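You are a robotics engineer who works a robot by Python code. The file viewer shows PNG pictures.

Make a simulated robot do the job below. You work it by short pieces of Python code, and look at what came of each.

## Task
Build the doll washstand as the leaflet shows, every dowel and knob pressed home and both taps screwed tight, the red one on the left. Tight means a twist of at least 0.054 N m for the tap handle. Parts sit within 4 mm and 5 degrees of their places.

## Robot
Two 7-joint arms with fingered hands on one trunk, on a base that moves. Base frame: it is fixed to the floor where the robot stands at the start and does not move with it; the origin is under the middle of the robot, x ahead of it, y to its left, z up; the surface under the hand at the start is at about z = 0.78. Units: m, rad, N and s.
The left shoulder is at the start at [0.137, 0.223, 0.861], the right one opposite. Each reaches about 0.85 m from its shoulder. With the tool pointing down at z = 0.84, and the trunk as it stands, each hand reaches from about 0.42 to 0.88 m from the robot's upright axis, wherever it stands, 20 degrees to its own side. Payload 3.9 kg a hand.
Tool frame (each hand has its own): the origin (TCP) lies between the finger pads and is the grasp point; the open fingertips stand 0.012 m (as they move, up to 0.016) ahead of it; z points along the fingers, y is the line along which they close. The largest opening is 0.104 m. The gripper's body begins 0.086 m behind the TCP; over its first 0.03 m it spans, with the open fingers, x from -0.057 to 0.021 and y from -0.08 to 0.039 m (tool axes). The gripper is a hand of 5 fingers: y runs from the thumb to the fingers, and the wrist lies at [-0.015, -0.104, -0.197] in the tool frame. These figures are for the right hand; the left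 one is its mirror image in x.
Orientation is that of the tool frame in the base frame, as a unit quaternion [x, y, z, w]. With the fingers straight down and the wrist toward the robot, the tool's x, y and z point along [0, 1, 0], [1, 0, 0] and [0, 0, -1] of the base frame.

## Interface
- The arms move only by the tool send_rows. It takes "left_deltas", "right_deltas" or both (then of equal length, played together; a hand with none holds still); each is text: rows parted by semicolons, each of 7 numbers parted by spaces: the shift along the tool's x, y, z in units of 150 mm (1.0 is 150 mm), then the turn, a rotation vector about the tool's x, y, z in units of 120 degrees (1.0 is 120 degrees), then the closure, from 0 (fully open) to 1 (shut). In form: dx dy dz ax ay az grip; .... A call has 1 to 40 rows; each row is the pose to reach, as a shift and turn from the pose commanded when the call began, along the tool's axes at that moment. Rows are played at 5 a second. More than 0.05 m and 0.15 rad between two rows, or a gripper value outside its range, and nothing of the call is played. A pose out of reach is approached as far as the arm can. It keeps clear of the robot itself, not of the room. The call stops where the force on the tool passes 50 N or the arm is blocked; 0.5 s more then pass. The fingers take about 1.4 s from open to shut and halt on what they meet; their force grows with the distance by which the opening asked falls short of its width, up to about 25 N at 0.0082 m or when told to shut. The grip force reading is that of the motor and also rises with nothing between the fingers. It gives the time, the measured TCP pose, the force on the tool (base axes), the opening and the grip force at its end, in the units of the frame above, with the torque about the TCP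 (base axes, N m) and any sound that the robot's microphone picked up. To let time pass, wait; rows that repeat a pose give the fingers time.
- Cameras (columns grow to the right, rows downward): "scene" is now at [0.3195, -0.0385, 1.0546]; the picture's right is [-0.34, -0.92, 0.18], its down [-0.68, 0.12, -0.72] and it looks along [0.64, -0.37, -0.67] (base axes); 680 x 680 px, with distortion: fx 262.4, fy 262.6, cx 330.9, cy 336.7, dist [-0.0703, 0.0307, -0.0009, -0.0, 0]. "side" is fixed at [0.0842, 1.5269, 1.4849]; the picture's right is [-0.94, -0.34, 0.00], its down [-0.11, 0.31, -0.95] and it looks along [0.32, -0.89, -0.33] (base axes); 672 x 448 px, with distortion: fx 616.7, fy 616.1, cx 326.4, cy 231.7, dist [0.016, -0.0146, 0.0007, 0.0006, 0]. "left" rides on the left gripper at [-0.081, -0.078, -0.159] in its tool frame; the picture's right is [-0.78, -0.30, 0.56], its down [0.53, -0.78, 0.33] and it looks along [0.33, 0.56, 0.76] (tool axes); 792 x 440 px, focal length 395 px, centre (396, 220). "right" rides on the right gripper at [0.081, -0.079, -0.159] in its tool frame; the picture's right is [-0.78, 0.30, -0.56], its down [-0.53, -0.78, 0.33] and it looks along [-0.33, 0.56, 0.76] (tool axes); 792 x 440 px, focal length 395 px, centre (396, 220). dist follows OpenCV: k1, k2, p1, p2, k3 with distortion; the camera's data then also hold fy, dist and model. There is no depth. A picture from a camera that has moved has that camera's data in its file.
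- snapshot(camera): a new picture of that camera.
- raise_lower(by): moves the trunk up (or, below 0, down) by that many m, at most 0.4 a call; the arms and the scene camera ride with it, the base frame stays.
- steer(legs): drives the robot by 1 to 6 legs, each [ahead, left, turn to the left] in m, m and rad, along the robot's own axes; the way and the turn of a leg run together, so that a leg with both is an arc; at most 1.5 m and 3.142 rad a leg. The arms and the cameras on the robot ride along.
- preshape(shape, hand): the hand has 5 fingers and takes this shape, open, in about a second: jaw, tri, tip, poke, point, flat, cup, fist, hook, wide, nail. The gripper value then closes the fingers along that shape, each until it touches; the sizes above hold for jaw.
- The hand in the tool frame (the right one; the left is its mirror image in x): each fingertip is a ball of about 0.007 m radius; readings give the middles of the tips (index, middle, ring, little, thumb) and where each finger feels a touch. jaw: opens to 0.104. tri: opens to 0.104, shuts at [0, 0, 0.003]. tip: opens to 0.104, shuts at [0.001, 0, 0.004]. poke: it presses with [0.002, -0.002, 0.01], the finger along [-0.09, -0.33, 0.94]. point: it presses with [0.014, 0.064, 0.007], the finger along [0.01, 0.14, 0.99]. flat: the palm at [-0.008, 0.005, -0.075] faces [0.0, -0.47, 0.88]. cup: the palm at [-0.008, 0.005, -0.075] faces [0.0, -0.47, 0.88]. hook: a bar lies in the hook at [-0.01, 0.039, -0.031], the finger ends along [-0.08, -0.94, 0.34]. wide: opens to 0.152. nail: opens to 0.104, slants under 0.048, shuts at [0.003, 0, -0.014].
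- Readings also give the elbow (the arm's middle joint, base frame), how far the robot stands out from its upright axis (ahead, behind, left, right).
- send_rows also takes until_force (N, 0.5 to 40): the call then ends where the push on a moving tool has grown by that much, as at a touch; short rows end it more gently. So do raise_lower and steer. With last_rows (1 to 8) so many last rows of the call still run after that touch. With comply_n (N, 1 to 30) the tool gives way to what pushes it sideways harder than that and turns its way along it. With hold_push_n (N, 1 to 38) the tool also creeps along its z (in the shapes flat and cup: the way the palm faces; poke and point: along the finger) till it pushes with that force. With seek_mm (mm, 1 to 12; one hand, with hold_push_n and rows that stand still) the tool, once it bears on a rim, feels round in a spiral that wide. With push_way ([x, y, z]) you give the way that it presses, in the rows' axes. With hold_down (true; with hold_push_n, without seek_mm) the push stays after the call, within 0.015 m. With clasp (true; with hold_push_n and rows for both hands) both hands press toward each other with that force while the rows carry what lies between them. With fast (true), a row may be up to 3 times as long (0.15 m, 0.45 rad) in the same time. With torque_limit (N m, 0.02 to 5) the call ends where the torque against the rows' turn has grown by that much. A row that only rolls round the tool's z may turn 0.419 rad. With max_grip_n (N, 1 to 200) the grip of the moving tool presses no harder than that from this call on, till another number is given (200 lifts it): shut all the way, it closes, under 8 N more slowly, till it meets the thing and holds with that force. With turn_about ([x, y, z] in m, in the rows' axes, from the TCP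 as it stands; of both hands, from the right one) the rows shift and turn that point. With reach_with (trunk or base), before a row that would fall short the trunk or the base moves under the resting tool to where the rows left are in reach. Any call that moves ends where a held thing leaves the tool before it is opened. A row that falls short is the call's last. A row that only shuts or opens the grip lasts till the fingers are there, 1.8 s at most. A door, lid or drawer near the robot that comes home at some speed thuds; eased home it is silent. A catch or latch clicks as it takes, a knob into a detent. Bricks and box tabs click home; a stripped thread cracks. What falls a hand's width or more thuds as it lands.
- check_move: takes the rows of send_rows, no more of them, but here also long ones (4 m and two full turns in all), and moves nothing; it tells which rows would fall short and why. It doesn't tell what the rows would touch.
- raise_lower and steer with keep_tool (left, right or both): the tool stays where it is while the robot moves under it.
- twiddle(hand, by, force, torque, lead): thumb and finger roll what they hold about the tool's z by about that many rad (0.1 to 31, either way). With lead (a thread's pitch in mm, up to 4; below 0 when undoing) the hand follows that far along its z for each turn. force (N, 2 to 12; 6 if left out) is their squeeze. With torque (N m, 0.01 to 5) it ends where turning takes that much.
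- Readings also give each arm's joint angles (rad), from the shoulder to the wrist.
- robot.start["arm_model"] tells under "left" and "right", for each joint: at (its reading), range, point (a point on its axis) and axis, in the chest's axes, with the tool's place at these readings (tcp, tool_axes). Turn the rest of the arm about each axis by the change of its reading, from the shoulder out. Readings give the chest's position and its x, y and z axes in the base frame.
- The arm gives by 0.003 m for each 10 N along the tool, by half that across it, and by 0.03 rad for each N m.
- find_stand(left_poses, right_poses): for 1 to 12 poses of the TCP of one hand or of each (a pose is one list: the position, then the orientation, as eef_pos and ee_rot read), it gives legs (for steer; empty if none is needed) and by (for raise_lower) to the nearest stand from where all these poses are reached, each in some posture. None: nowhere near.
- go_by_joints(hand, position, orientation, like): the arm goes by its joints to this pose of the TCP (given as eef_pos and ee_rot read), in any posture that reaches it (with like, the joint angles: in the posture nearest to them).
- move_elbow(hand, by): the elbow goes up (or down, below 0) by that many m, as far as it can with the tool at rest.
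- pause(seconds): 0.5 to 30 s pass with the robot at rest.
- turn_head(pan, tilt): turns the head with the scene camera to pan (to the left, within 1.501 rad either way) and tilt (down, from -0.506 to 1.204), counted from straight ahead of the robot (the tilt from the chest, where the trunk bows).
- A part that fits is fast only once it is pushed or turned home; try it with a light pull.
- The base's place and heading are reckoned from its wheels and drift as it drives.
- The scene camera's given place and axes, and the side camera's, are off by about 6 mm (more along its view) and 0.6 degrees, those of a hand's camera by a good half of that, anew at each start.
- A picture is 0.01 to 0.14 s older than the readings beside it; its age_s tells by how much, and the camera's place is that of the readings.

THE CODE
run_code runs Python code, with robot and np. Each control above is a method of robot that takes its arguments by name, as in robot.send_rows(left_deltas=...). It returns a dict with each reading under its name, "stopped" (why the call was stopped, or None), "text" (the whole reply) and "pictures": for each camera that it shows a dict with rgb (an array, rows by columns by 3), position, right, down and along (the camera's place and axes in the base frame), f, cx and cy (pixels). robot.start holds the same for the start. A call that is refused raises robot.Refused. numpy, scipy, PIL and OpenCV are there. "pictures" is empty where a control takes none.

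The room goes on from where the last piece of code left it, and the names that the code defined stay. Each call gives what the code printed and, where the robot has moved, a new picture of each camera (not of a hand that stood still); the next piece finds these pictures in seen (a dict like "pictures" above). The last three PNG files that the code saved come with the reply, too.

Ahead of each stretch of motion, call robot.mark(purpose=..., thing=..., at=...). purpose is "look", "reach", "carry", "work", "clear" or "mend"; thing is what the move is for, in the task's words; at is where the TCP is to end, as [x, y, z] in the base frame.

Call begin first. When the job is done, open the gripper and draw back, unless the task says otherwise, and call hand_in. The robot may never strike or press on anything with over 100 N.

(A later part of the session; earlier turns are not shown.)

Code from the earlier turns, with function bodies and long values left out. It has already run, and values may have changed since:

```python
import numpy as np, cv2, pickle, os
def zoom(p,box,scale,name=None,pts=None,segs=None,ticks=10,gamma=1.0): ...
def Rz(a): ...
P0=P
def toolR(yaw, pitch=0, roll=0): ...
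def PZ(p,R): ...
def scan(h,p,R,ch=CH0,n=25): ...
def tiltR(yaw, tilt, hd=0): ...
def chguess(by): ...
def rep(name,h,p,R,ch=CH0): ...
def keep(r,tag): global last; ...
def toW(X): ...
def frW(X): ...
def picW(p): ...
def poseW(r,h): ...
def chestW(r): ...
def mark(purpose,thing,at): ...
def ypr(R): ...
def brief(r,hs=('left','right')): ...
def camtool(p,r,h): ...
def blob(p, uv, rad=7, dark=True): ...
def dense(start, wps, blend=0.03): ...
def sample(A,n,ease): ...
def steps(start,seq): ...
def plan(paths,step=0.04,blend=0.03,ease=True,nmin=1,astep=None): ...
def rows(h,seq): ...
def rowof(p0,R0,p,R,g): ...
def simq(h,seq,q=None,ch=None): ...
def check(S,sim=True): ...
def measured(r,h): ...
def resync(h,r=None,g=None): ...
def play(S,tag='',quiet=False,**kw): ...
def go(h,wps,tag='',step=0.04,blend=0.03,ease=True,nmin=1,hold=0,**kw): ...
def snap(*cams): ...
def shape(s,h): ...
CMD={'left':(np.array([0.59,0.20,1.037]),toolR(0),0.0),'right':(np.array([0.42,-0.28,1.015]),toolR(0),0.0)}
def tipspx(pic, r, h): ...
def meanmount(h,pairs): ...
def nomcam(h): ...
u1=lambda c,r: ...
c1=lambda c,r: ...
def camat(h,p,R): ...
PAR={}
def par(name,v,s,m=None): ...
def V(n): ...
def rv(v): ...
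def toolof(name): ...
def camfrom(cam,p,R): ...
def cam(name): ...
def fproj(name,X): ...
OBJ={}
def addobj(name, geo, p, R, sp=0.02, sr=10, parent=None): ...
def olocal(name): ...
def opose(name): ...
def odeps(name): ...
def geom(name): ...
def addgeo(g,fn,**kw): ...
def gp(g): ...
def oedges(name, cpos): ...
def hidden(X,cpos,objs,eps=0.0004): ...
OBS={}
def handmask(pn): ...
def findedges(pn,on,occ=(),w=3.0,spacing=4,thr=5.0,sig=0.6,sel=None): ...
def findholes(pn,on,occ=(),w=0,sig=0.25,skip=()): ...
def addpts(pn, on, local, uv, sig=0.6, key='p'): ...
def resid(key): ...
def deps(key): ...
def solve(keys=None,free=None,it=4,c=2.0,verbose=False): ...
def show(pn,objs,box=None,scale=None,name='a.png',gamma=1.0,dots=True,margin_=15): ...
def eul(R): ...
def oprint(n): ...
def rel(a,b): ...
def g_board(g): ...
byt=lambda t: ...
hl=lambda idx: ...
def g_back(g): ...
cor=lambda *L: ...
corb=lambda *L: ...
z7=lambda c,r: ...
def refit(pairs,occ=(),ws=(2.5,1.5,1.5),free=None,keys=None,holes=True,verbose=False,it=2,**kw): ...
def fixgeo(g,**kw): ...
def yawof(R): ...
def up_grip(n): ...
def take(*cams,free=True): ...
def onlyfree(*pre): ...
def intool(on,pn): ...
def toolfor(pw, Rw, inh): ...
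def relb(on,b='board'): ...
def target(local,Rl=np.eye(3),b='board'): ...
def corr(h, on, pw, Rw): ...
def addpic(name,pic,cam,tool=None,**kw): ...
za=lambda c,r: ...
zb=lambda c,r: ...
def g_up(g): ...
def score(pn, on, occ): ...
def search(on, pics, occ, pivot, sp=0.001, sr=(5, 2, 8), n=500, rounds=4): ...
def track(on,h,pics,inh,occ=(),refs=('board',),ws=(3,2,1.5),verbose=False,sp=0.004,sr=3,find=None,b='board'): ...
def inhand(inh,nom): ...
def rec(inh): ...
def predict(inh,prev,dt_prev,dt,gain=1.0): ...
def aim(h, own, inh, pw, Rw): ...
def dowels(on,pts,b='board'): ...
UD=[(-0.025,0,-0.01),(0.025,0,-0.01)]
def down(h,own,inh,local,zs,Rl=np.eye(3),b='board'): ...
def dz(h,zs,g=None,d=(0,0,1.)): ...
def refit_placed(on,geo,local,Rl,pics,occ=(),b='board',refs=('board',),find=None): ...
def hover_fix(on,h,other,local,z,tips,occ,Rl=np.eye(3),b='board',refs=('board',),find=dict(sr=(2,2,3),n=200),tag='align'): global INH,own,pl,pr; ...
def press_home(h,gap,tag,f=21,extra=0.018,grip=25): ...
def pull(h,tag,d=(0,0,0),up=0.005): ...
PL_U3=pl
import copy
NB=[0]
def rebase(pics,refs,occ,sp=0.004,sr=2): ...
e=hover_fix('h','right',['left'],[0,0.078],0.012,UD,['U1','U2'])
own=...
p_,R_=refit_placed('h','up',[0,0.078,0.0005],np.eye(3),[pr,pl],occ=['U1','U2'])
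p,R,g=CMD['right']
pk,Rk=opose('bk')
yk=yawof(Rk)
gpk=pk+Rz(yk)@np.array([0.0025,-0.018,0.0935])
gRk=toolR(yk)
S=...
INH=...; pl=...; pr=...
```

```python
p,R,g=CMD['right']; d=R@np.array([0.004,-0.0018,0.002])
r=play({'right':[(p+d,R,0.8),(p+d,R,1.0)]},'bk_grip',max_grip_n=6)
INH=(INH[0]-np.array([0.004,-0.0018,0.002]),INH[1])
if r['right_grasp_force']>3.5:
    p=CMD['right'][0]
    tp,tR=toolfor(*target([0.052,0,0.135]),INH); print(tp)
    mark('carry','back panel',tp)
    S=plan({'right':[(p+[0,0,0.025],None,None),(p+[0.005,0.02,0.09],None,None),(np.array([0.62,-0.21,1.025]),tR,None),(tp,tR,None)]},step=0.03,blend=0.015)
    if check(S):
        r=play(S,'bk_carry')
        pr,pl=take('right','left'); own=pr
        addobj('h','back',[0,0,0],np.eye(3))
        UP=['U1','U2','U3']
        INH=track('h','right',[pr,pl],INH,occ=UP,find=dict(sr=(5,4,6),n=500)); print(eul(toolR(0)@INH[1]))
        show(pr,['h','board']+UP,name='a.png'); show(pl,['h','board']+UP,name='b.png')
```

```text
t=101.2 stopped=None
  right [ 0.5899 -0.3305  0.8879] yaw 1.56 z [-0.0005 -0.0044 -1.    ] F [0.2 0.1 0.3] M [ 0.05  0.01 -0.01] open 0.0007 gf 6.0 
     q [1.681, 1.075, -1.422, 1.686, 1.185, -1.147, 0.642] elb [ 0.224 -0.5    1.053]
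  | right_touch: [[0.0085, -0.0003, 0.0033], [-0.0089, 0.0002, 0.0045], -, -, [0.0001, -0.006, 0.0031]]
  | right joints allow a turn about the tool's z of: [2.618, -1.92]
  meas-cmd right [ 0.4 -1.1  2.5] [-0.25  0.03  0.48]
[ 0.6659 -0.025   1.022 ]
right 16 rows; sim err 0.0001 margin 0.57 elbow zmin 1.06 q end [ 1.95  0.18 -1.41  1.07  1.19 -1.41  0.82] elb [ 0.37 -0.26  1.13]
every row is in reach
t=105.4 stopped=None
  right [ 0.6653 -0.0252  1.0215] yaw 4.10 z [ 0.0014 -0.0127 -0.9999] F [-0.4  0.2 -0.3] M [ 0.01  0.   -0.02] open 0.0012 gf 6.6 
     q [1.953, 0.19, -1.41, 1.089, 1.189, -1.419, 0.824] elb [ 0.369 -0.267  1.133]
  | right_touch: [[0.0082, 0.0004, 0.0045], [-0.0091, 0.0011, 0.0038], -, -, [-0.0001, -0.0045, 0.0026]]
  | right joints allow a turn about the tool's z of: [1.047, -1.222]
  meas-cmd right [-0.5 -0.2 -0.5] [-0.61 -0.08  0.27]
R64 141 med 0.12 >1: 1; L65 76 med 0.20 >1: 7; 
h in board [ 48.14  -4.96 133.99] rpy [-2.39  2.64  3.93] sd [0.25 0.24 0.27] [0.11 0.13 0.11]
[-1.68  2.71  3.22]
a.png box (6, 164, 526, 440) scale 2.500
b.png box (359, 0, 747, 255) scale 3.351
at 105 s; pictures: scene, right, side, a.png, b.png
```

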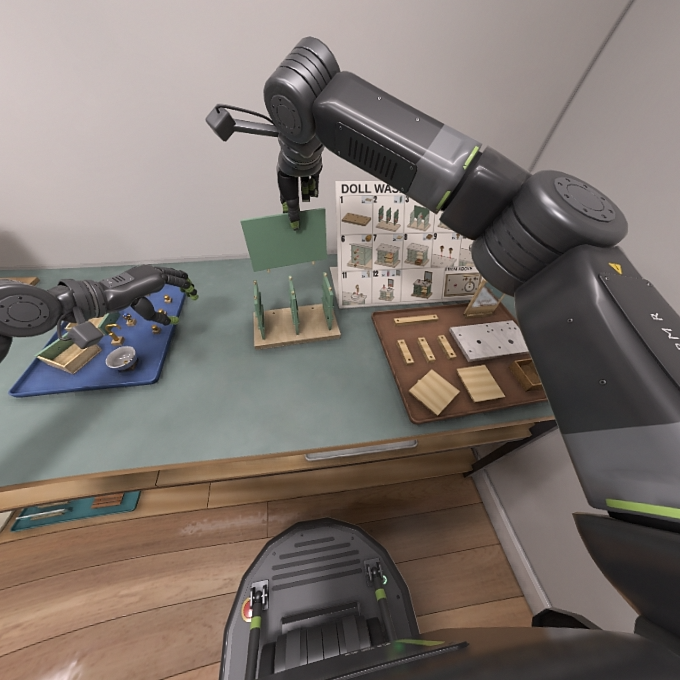

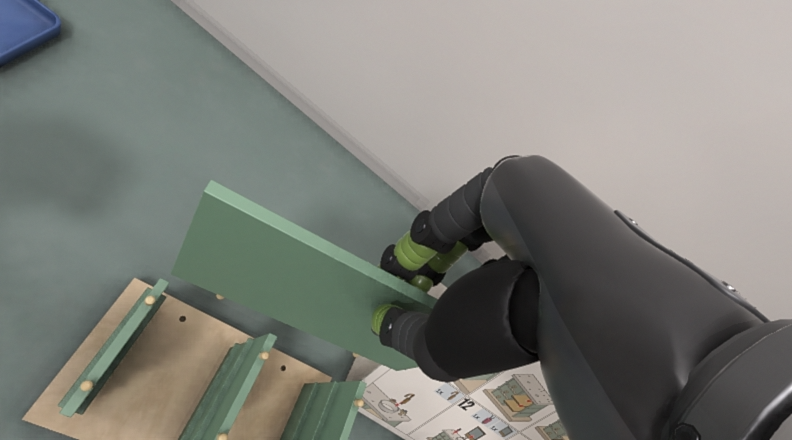

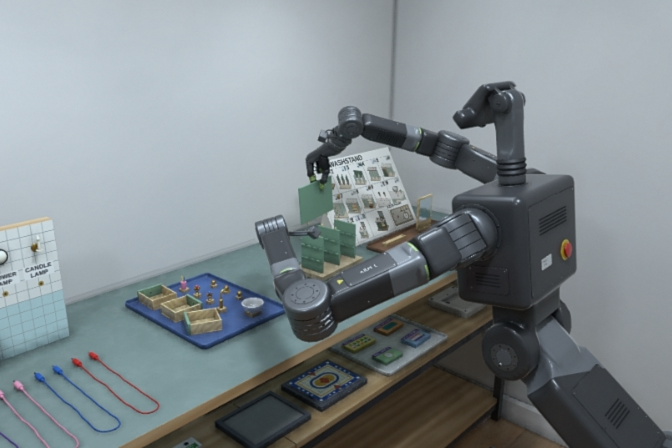

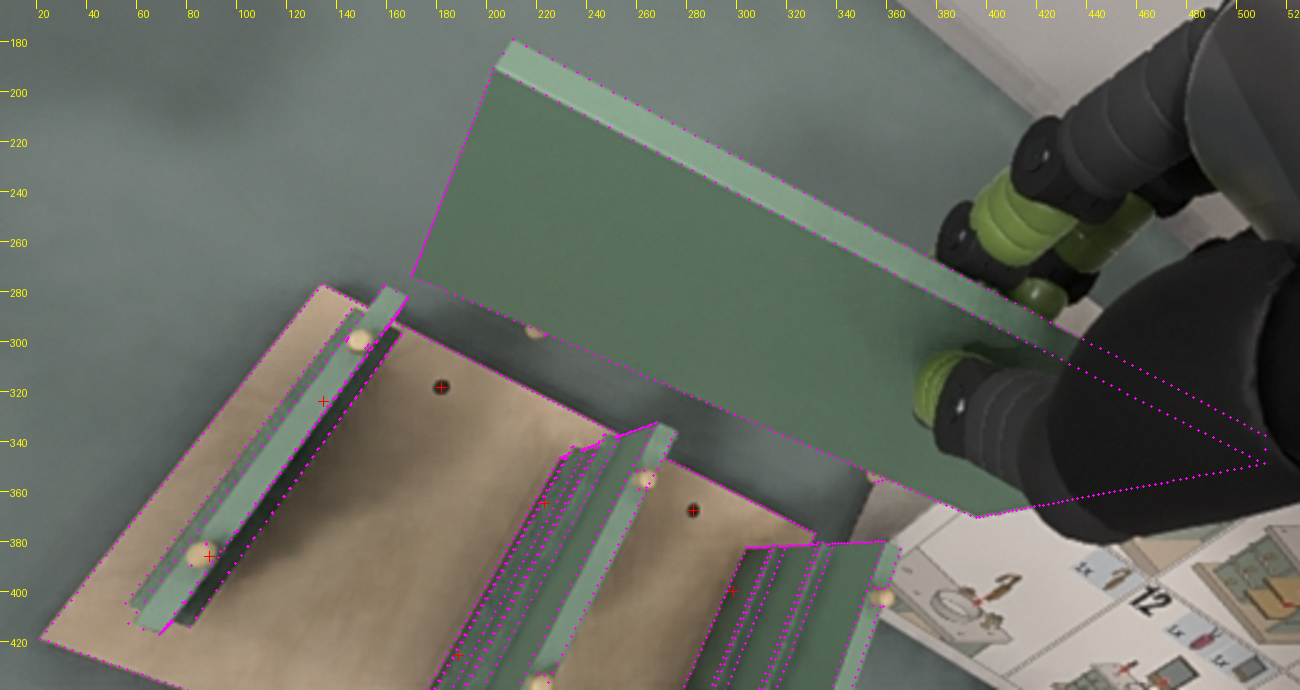

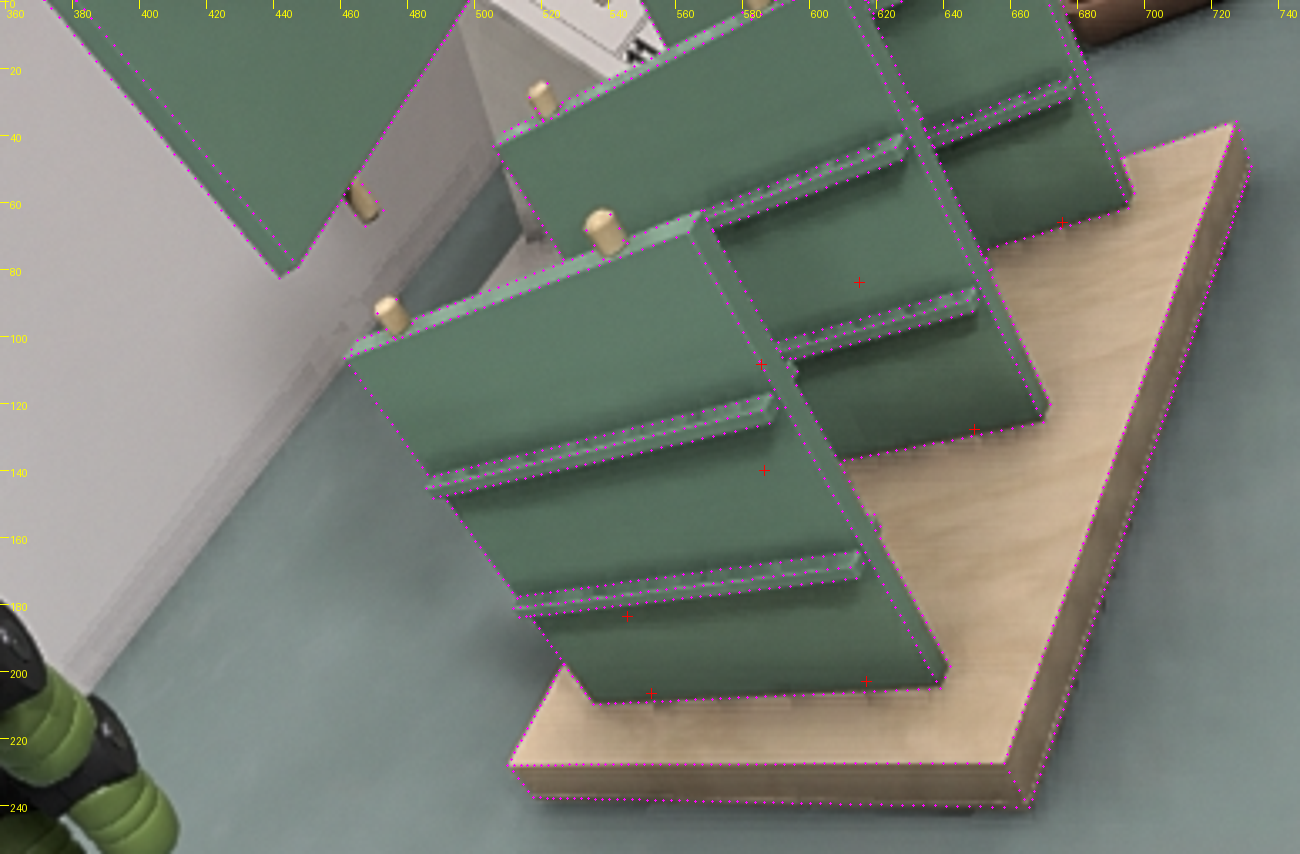

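```python
refit([(p,o) for p in (pr,pl) for o in UP+['board']],occ=UP+['h'],ws=(2,1.5),free=['obj:U1','obj:U2','obj:U3','pic:'+pr,'pic:'+pl])
for n in UP: p_,R_=relb(n); print('   top y %.2f'%((p_+R_@[0,0,0.115])[1]*1000))
BD=[(0,-0.05,-0.01),(0,0.05,-0.01)]
wp=[aim('right',own,INH,*target([x,0,z]))+(None,) for x,z in [(0.052,0.125),(0.051,0.05),(0.049,0.017)]]
pb,RB=opose('board'); print('TCP in board',RB.T@(wp[-1][0]-pb),ypr(wp[-1][1]))
mark('carry','back panel',wp[-1][0])
r=go('right',wp,'bk_lower',step=0.018,blend=0.006)
pr,pl=take('right','left'); own=pr
INH=track('h','right',[pr,pl],INH,occ=UP,refs=('board','U2','U3'),find=dict(sr=(3,3,4),n=300)); print(eul(toolR(0)@INH[1])); print(dowels('h',BD))
show(pr,['h','board']+UP,name='a.png'); show(pl,['h','board']+UP,name='b.png')
```

```text
U1 in board [  0.39 -78.06   0.32] rpy [-0.15 -0.04 -0.28] sd [0.22 0.31 0.29] [0.13 0.18 0.32]
   top y -77.77
U2 in board [0.12 0.11 0.71] rpy [-0.07  0.19 -0.1 ] sd [0.15 0.16 0.17] [0.09 0.11 0.14]
   top y 0.25
U3 in board [-0.51 78.7   0.6 ] rpy [ 1.09  0.13 -0.04] sd [0.14 0.13 0.16] [0.08 0.1  0.07]
   top y 76.51
TCP in board [ 0.0503 -0.0172  0.1119] (np.float64(-0.25394160511309344), array([ 0.0427,  0.0447, -0.9981]))
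t=107.8 stopped=None
  right [ 0.6607 -0.0254  0.905 ] yaw 0.12 z [ 0.0403  0.0379 -0.9985] F [-0.6  0.3 -0.8] M [-0.03 -0.03  0.  ] open 0.0014 gf 5.8 
     q [1.77, 0.288, -1.499, 1.318, 1.004, -1.283, 1.103] elb [ 0.373 -0.299  1.072]
  | right_touch: [[0.0071, 0.0005, 0.0039], [-0.0092, 0.0008, 0.0031], -, -, [-0.0008, -0.0056, 0.0033]]
  | right joints allow a turn about the tool's z of: [1.222, -1.571]
  meas-cmd right [-0.8 -0.1  0.1] [-0.41  0.13  0.35]
R66 141 med 0.17 >1: 1; L67 102 med 0.12 >1: 1; 
h in board [46.46 -1.4  18.12] rpy [0.05 0.79 0.15] sd [0.13 0.2  0.13] [0.12 0.08 0.08]
[-1.97  3.33  3.37]
[[ 46.46 -51.39   8.08]
 [ 46.19  48.61   8.17]]
a.png box (0, 164, 528, 440) scale 2.462
b.png box (422, 0, 747, 255) scale 3.922
at 108 s; pictures: scene, right, side, a.png, b.png
```

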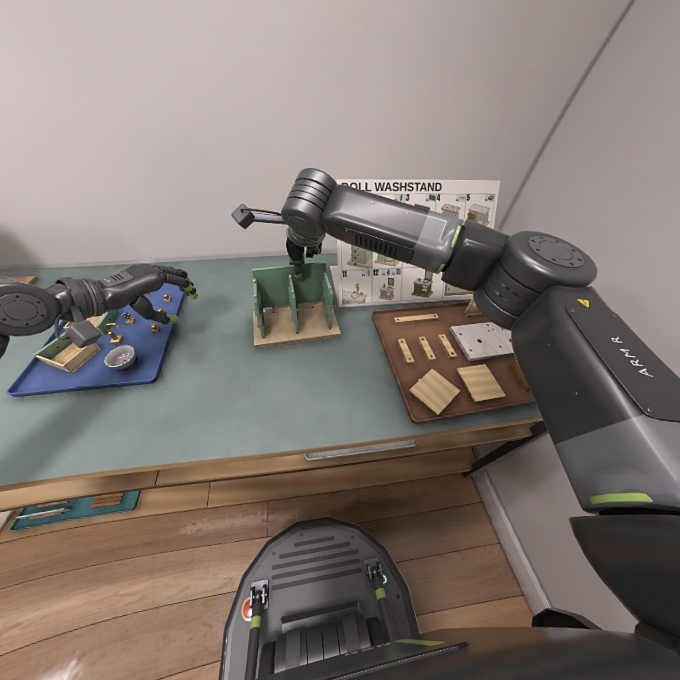

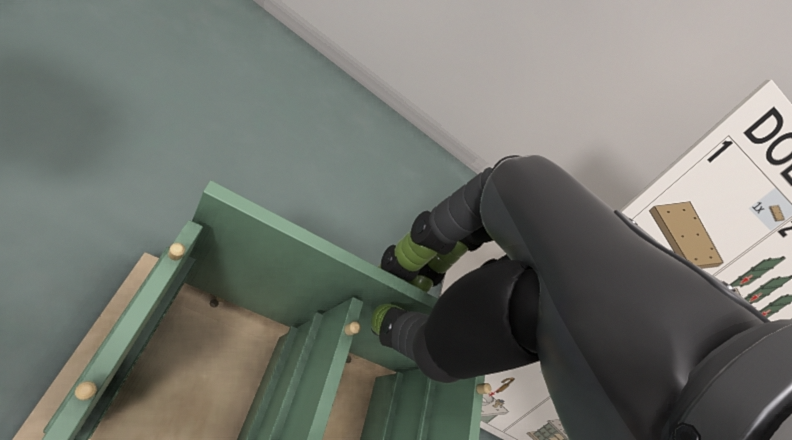

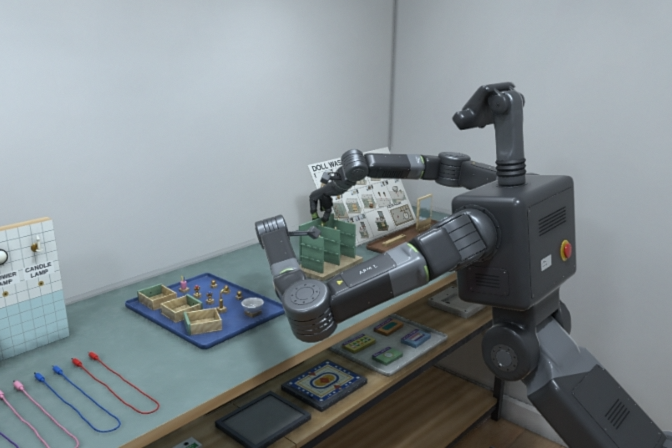

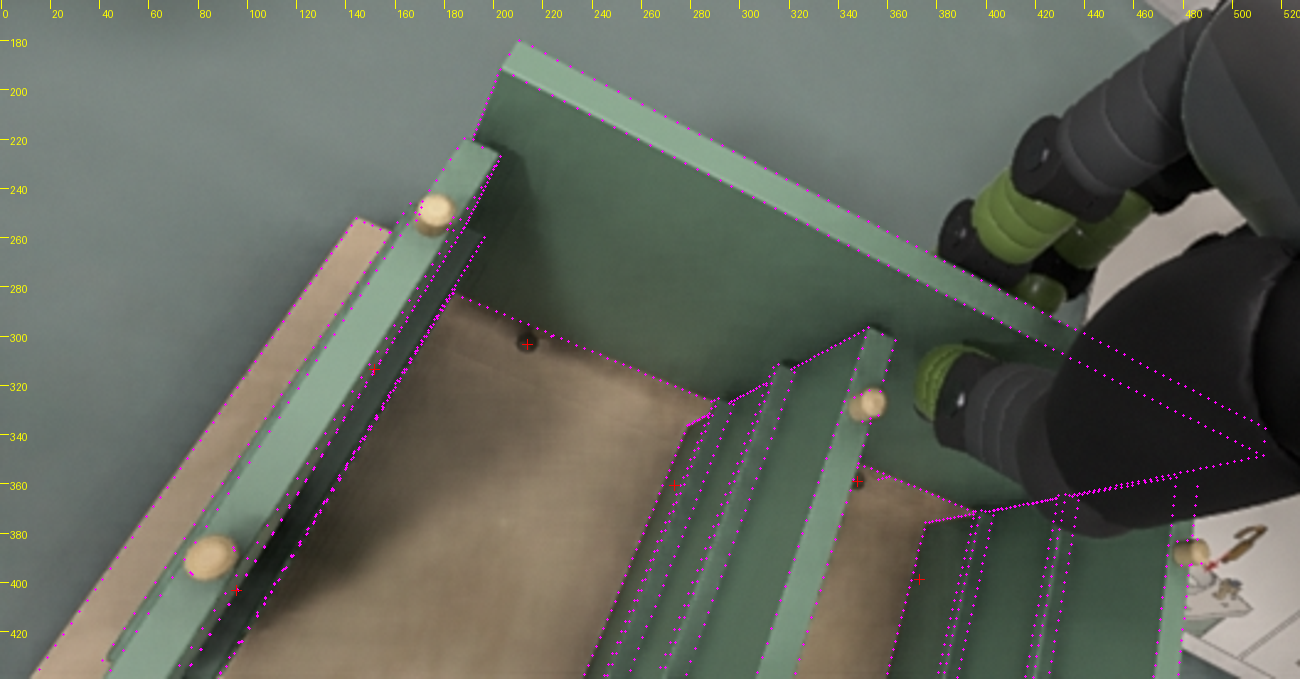

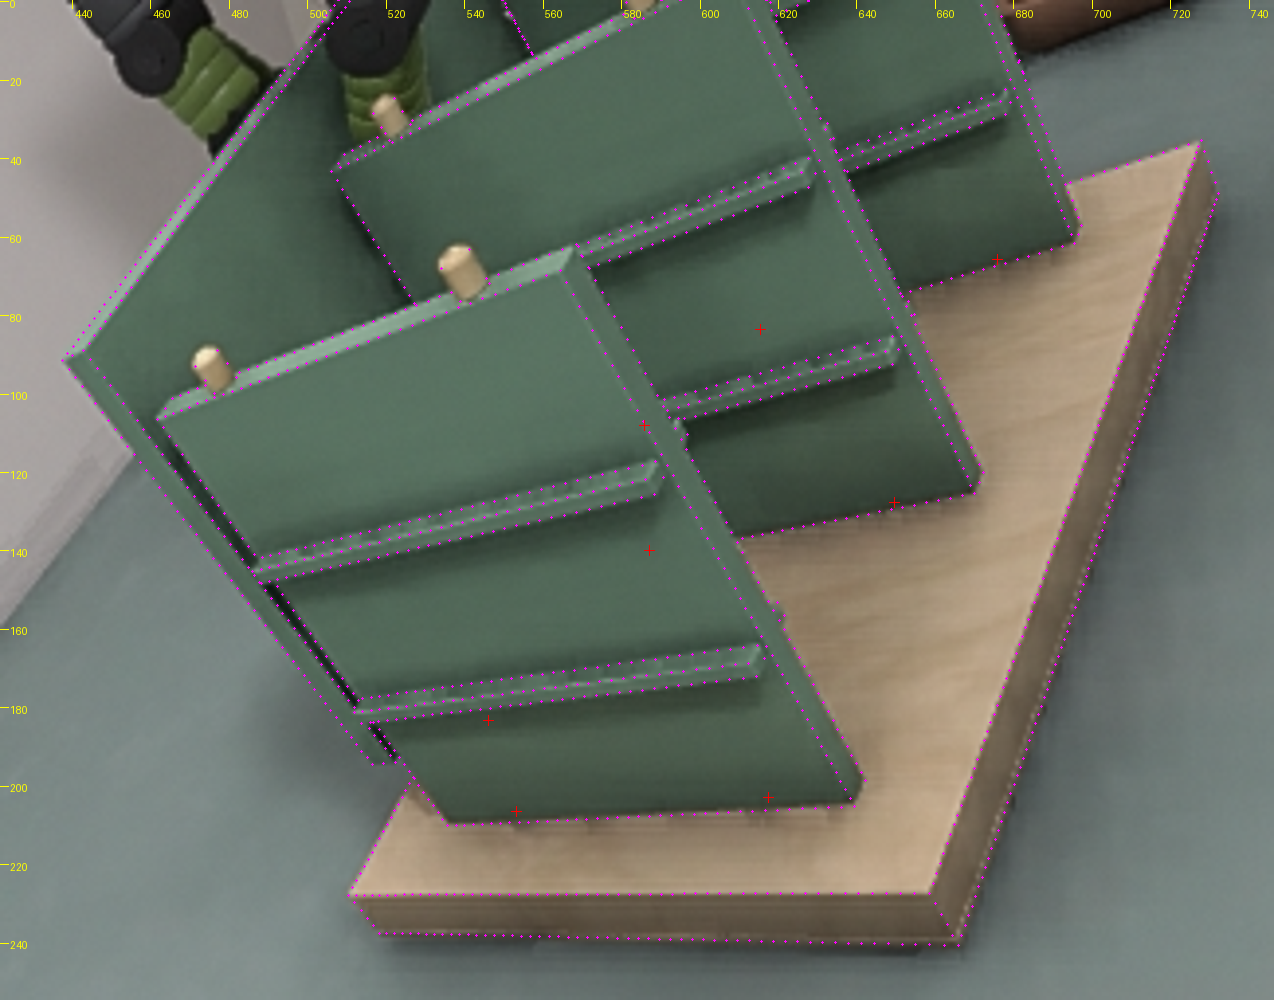

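```python
mark('carry','back panel',CMD['right'][0]-[0.002,0,0.006])
e=hover_fix('h','right',['left'],[0.0443,0],0.0122,BD,UP,refs=('board','U2','U3'))
if e<1.5:
    mark('work','back panel',CMD['right'][0]-[0,0,0.012])
    r=play(down('right',own,INH,[0.044,0],[0.0115,0.0105,0.0085,0.0065,0.005]),'bk_in',until_force=3)
    pr,pl=take('right','left'); own=pr; INH=track('h','right',[pr,pl],INH,occ=UP,refs=('board','U2','U3'),find=dict(sr=(2,2,3),n=200)); D=dowels('h',BD); print(D)
show(pr,['h','board']+UP,box=(160,220,420,400),name='a.png',gamma=0.7)
```

```text
R68 145 med 0.10 >1: 8; L69 91 med 0.50 >1: 12; 
h in board [44.13 -0.59 12.86] rpy [-0.88  0.21  0.  ] sd [0.14 0.25 0.18] [0.15 0.09 0.1 ]
t 108.3 None F [1.0, -0.2, 0.1] tip errors [[-0.2, -0.73, 1.42], [-0.21, -0.75, -0.11]]
t=109.7 stopped=stopped in row 4 (right hand): the force on the tool changed by as much as was asked; the commanded pose now lies on the row's line, as far along as the tool got
  right [ 0.6573 -0.026   0.8969] yaw 0.14 z [ 0.0609  0.0504 -0.9969] F [ 0.6  0.1 -0.9] M [0.01 0.01 0.01] open 0.0007 gf 6.2 
     q [1.749, 0.309, -1.503, 1.363, 0.967, -1.269, 1.143] elb [ 0.373 -0.303  1.064]
  | right_touch: [[0.0077, -0.0002, 0.0043], [-0.0081, 0.0014, 0.0026], -, -, [-0.0005, -0.0067, 0.0028]]
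  | right joints allow a turn about the tool's z of: [1.396, -1.745]
  | stopped in row 4 (right hand): the force on the tool changed by as much as was asked; the commanded pose now lies on the row's line, as far along as the tool got
  meas-cmd right [0. 0. 0.] [0. 0. 0.]
R70 126 med 0.11 >1: 1; L71 106 med 0.20 >1: 1; 
h in board [44.35 -0.3   8.76] rpy [ 0.74  0.03 -0.04] sd [0.16 0.25 0.15] [0.13 0.08 0.1 ]
[[ 44.31 -50.17  -1.88]
 [ 44.37  49.82  -0.6 ]]
a.png box (160, 220, 420, 400) scale 5.000
at 110 s; pictures: scene, right, side, a.png
```

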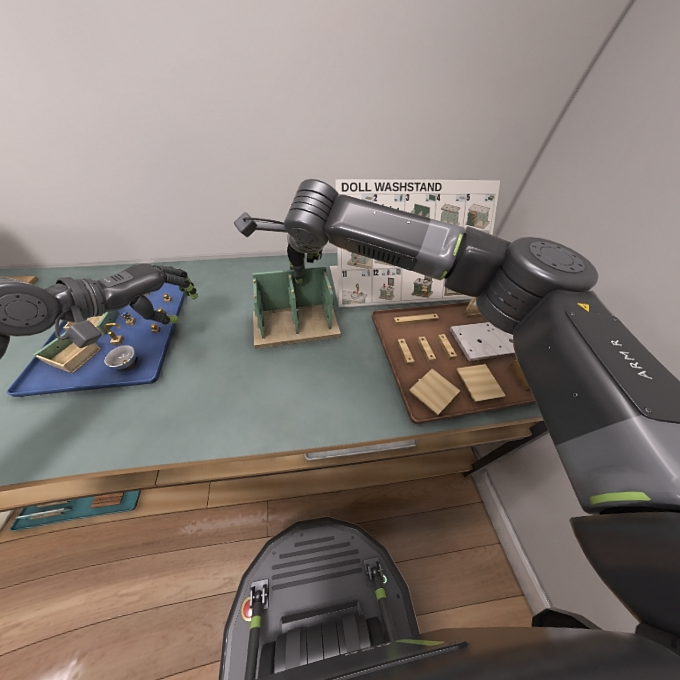

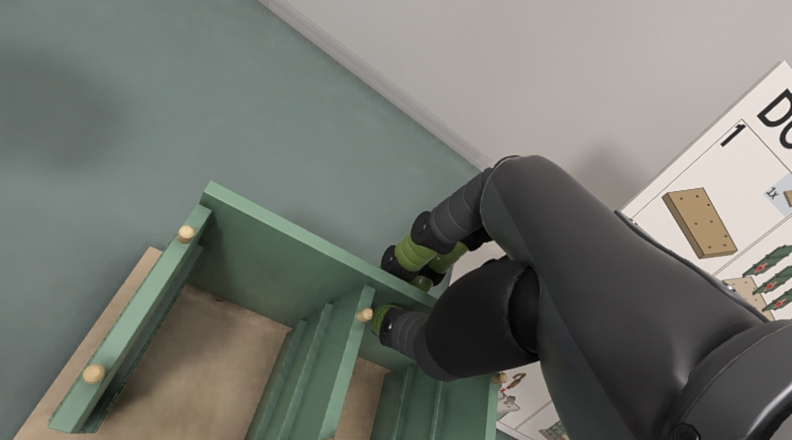

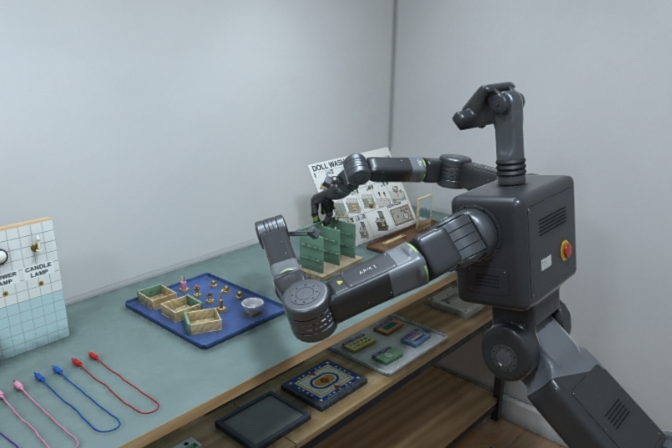

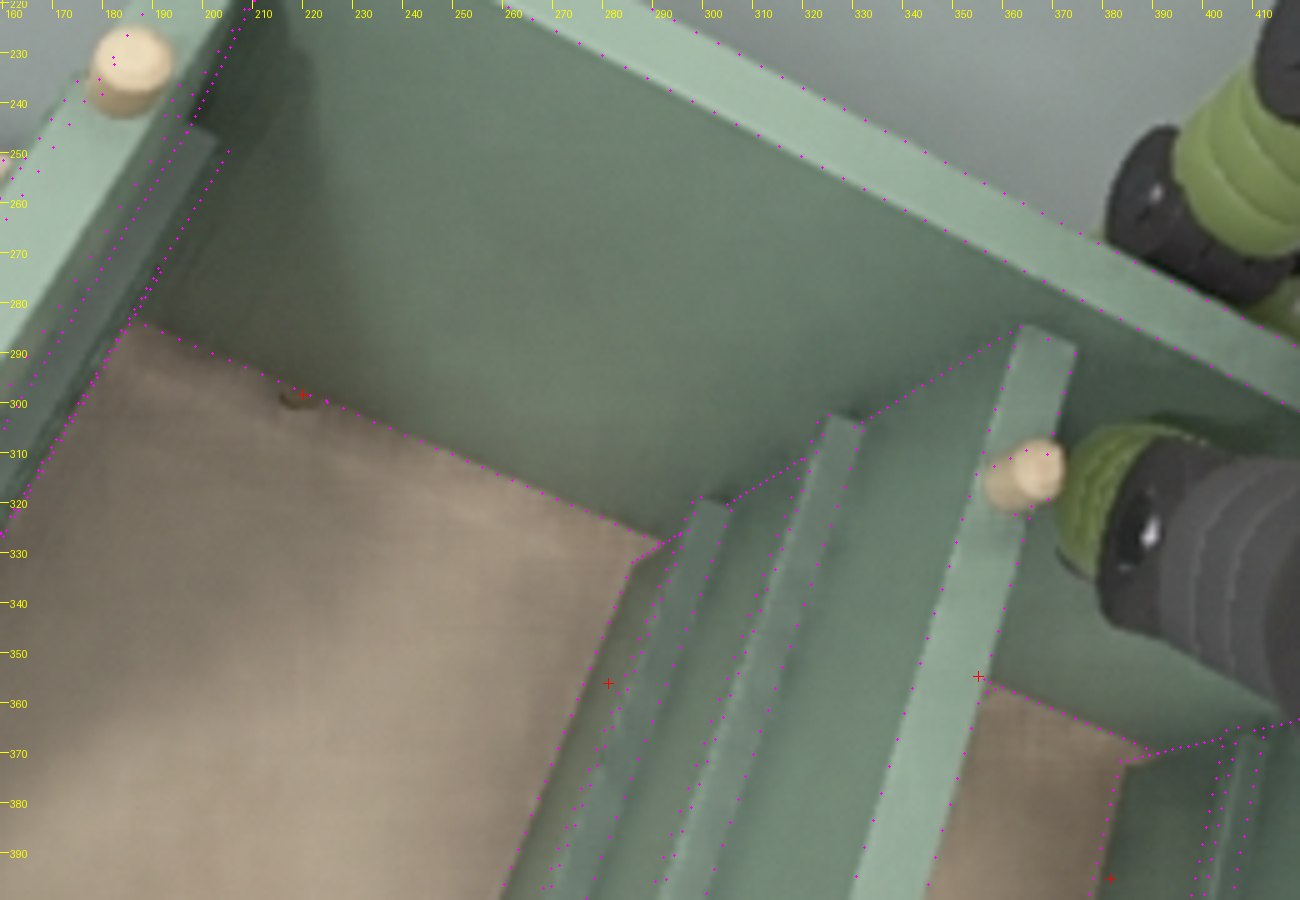

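```python
r=press_home('right',0.0085,'bk_press',f=23,extra=0.022)
pr,pl=take('right','left',free=False)
p_,R_=refit_placed('h','back',[0.044,0,0.001],np.eye(3),[pr,pl],occ=UP,refs=('board','U2','U3'),find=dict(sp=(0.0003,0.0003,0.003),sr=(1.5,0.7,0.3),n=200)); print(dowels('h',BD))
show(pl,['h','board']+UP,box=(420,70,580,230),name='b.png',gamma=0.7)
```

```text
t=112.6 stopped=stopped in row 12 (right hand): the force on the tool changed by as much as was asked; the commanded pose now lies on the row's line, as far along as the tool got
  right [ 0.6579 -0.0249  0.8856] yaw 0.27 z [ 0.0648  0.0599 -0.9961] F [-0.8  2.1  2.5] M [ 0.01 -0.03  0.01] open 0.0 gf 25.1 
     q [1.723, 0.311, -1.496, 1.367, 0.939, -1.251, 1.148] elb [ 0.371 -0.307  1.057]
  | right_touch: [[0.0068, 0.0018, 0.0036], [-0.0091, 0.0022, 0.0033], -, -, [-0.0023, -0.0048, 0.0029]]
  | right joints allow a turn about the tool's z of: [1.396, -1.745]
  | heard: snap
  | stopped in row 12 (right hand): the force on the tool changed by as much as was asked; the commanded pose now lies on the row's line, as far along as the tool got
  meas-cmd right [0. 0. 0.] [0. 0. 0.]
h in board [44.22  0.14  0.48] rpy [ 0.02  1.18 -0.21] sd [0.09 0.22 0.12] [0.12 0.05 0.09]
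[[ 43.83 -49.86  -9.53]
 [ 44.2   50.14  -9.5 ]]
b.png box (420, 70, 580, 230) scale 6.250
at 113 s; pictures: scene, right, side, b.png
```

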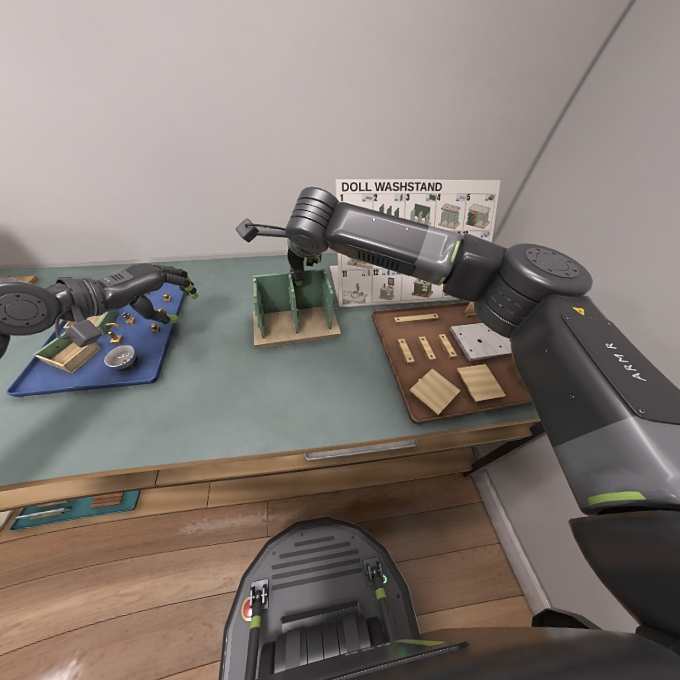

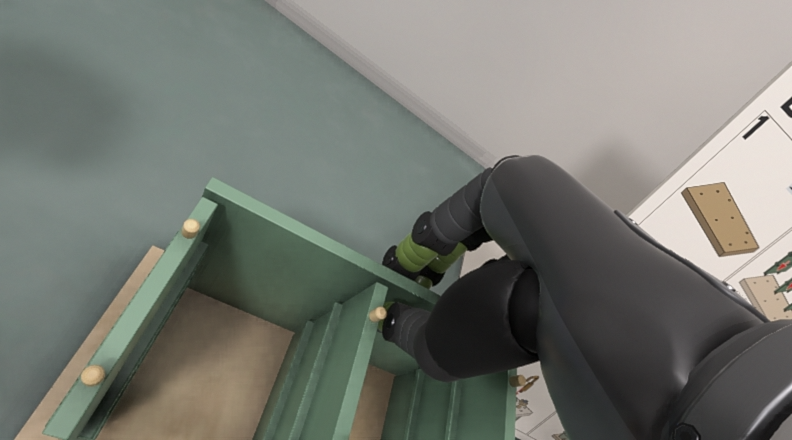

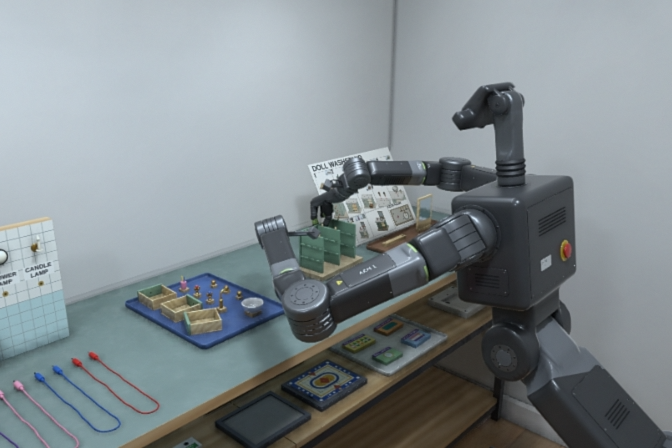

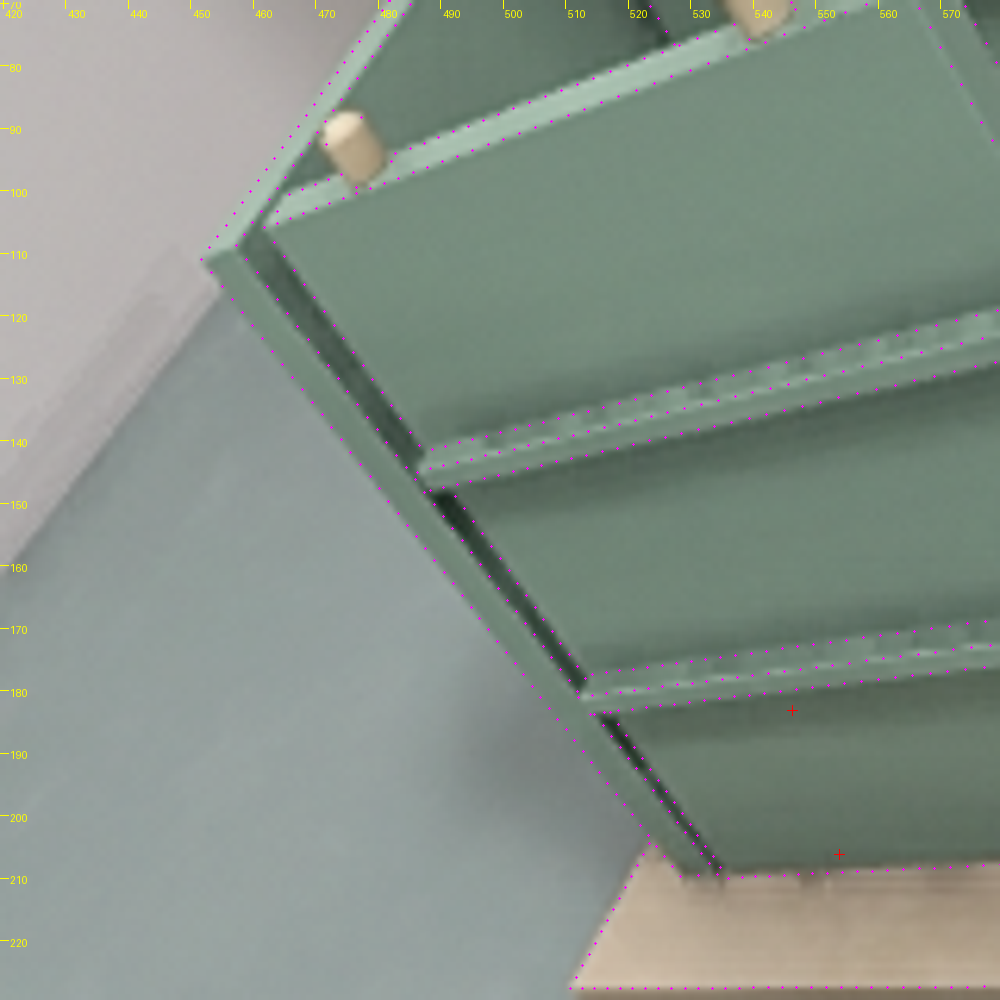

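```python
r=pull('right','bk_pull',(-0.0017,0,0),0.0035)
pr,pl=take('right','left',free=False)
p_,R_=refit_placed('h','back',[0.044,0,0.0005],np.eye(3),[pr,pl],occ=UP,refs=('board','U2','U3')); print(dowels('h',BD))
C=take('scene')
zoom(cam(C),(440,270,560,400),9,'a.png'); zoom(cam('R6'),(300,270,460,400),8,'b.png'); zoom(P0['scene'],(505,345,645,430),9,'c.png')
```

```text
t=113.4 stopped=None
  right [ 0.6557 -0.0252  0.887 ] yaw -0.18 z [ 0.0643  0.048  -0.9968] F [ 2.8  2.1 -2.5] M [ 0.03 -0.04 -0.01] open 0.0 gf 24.8 
     q [1.726, 0.312, -1.499, 1.379, 0.934, -1.269, 1.161] elb [ 0.371 -0.307  1.059]
  | right_touch: [[0.0073, 0.0009, 0.0043], [-0.0091, 0.0023, 0.0026], -, -, [-0.0002, -0.005, 0.0027]]
  | right joints allow a turn about the tool's z of: [1.396, -1.745]
  meas-cmd right [-0.5 -0.3 -2.1] [-0.65  0.05 -0.5 ]
h in board [43.95  0.16  0.42] rpy [ 0.11 -0.36 -0.2 ] sd [0.09 0.23 0.13] [0.13 0.05 0.1 ]
[[ 43.84 -49.82  -9.68]
 [ 44.19  50.18  -9.49]]
at 113 s; pictures: scene, side, a.png, b.png, c.png
```

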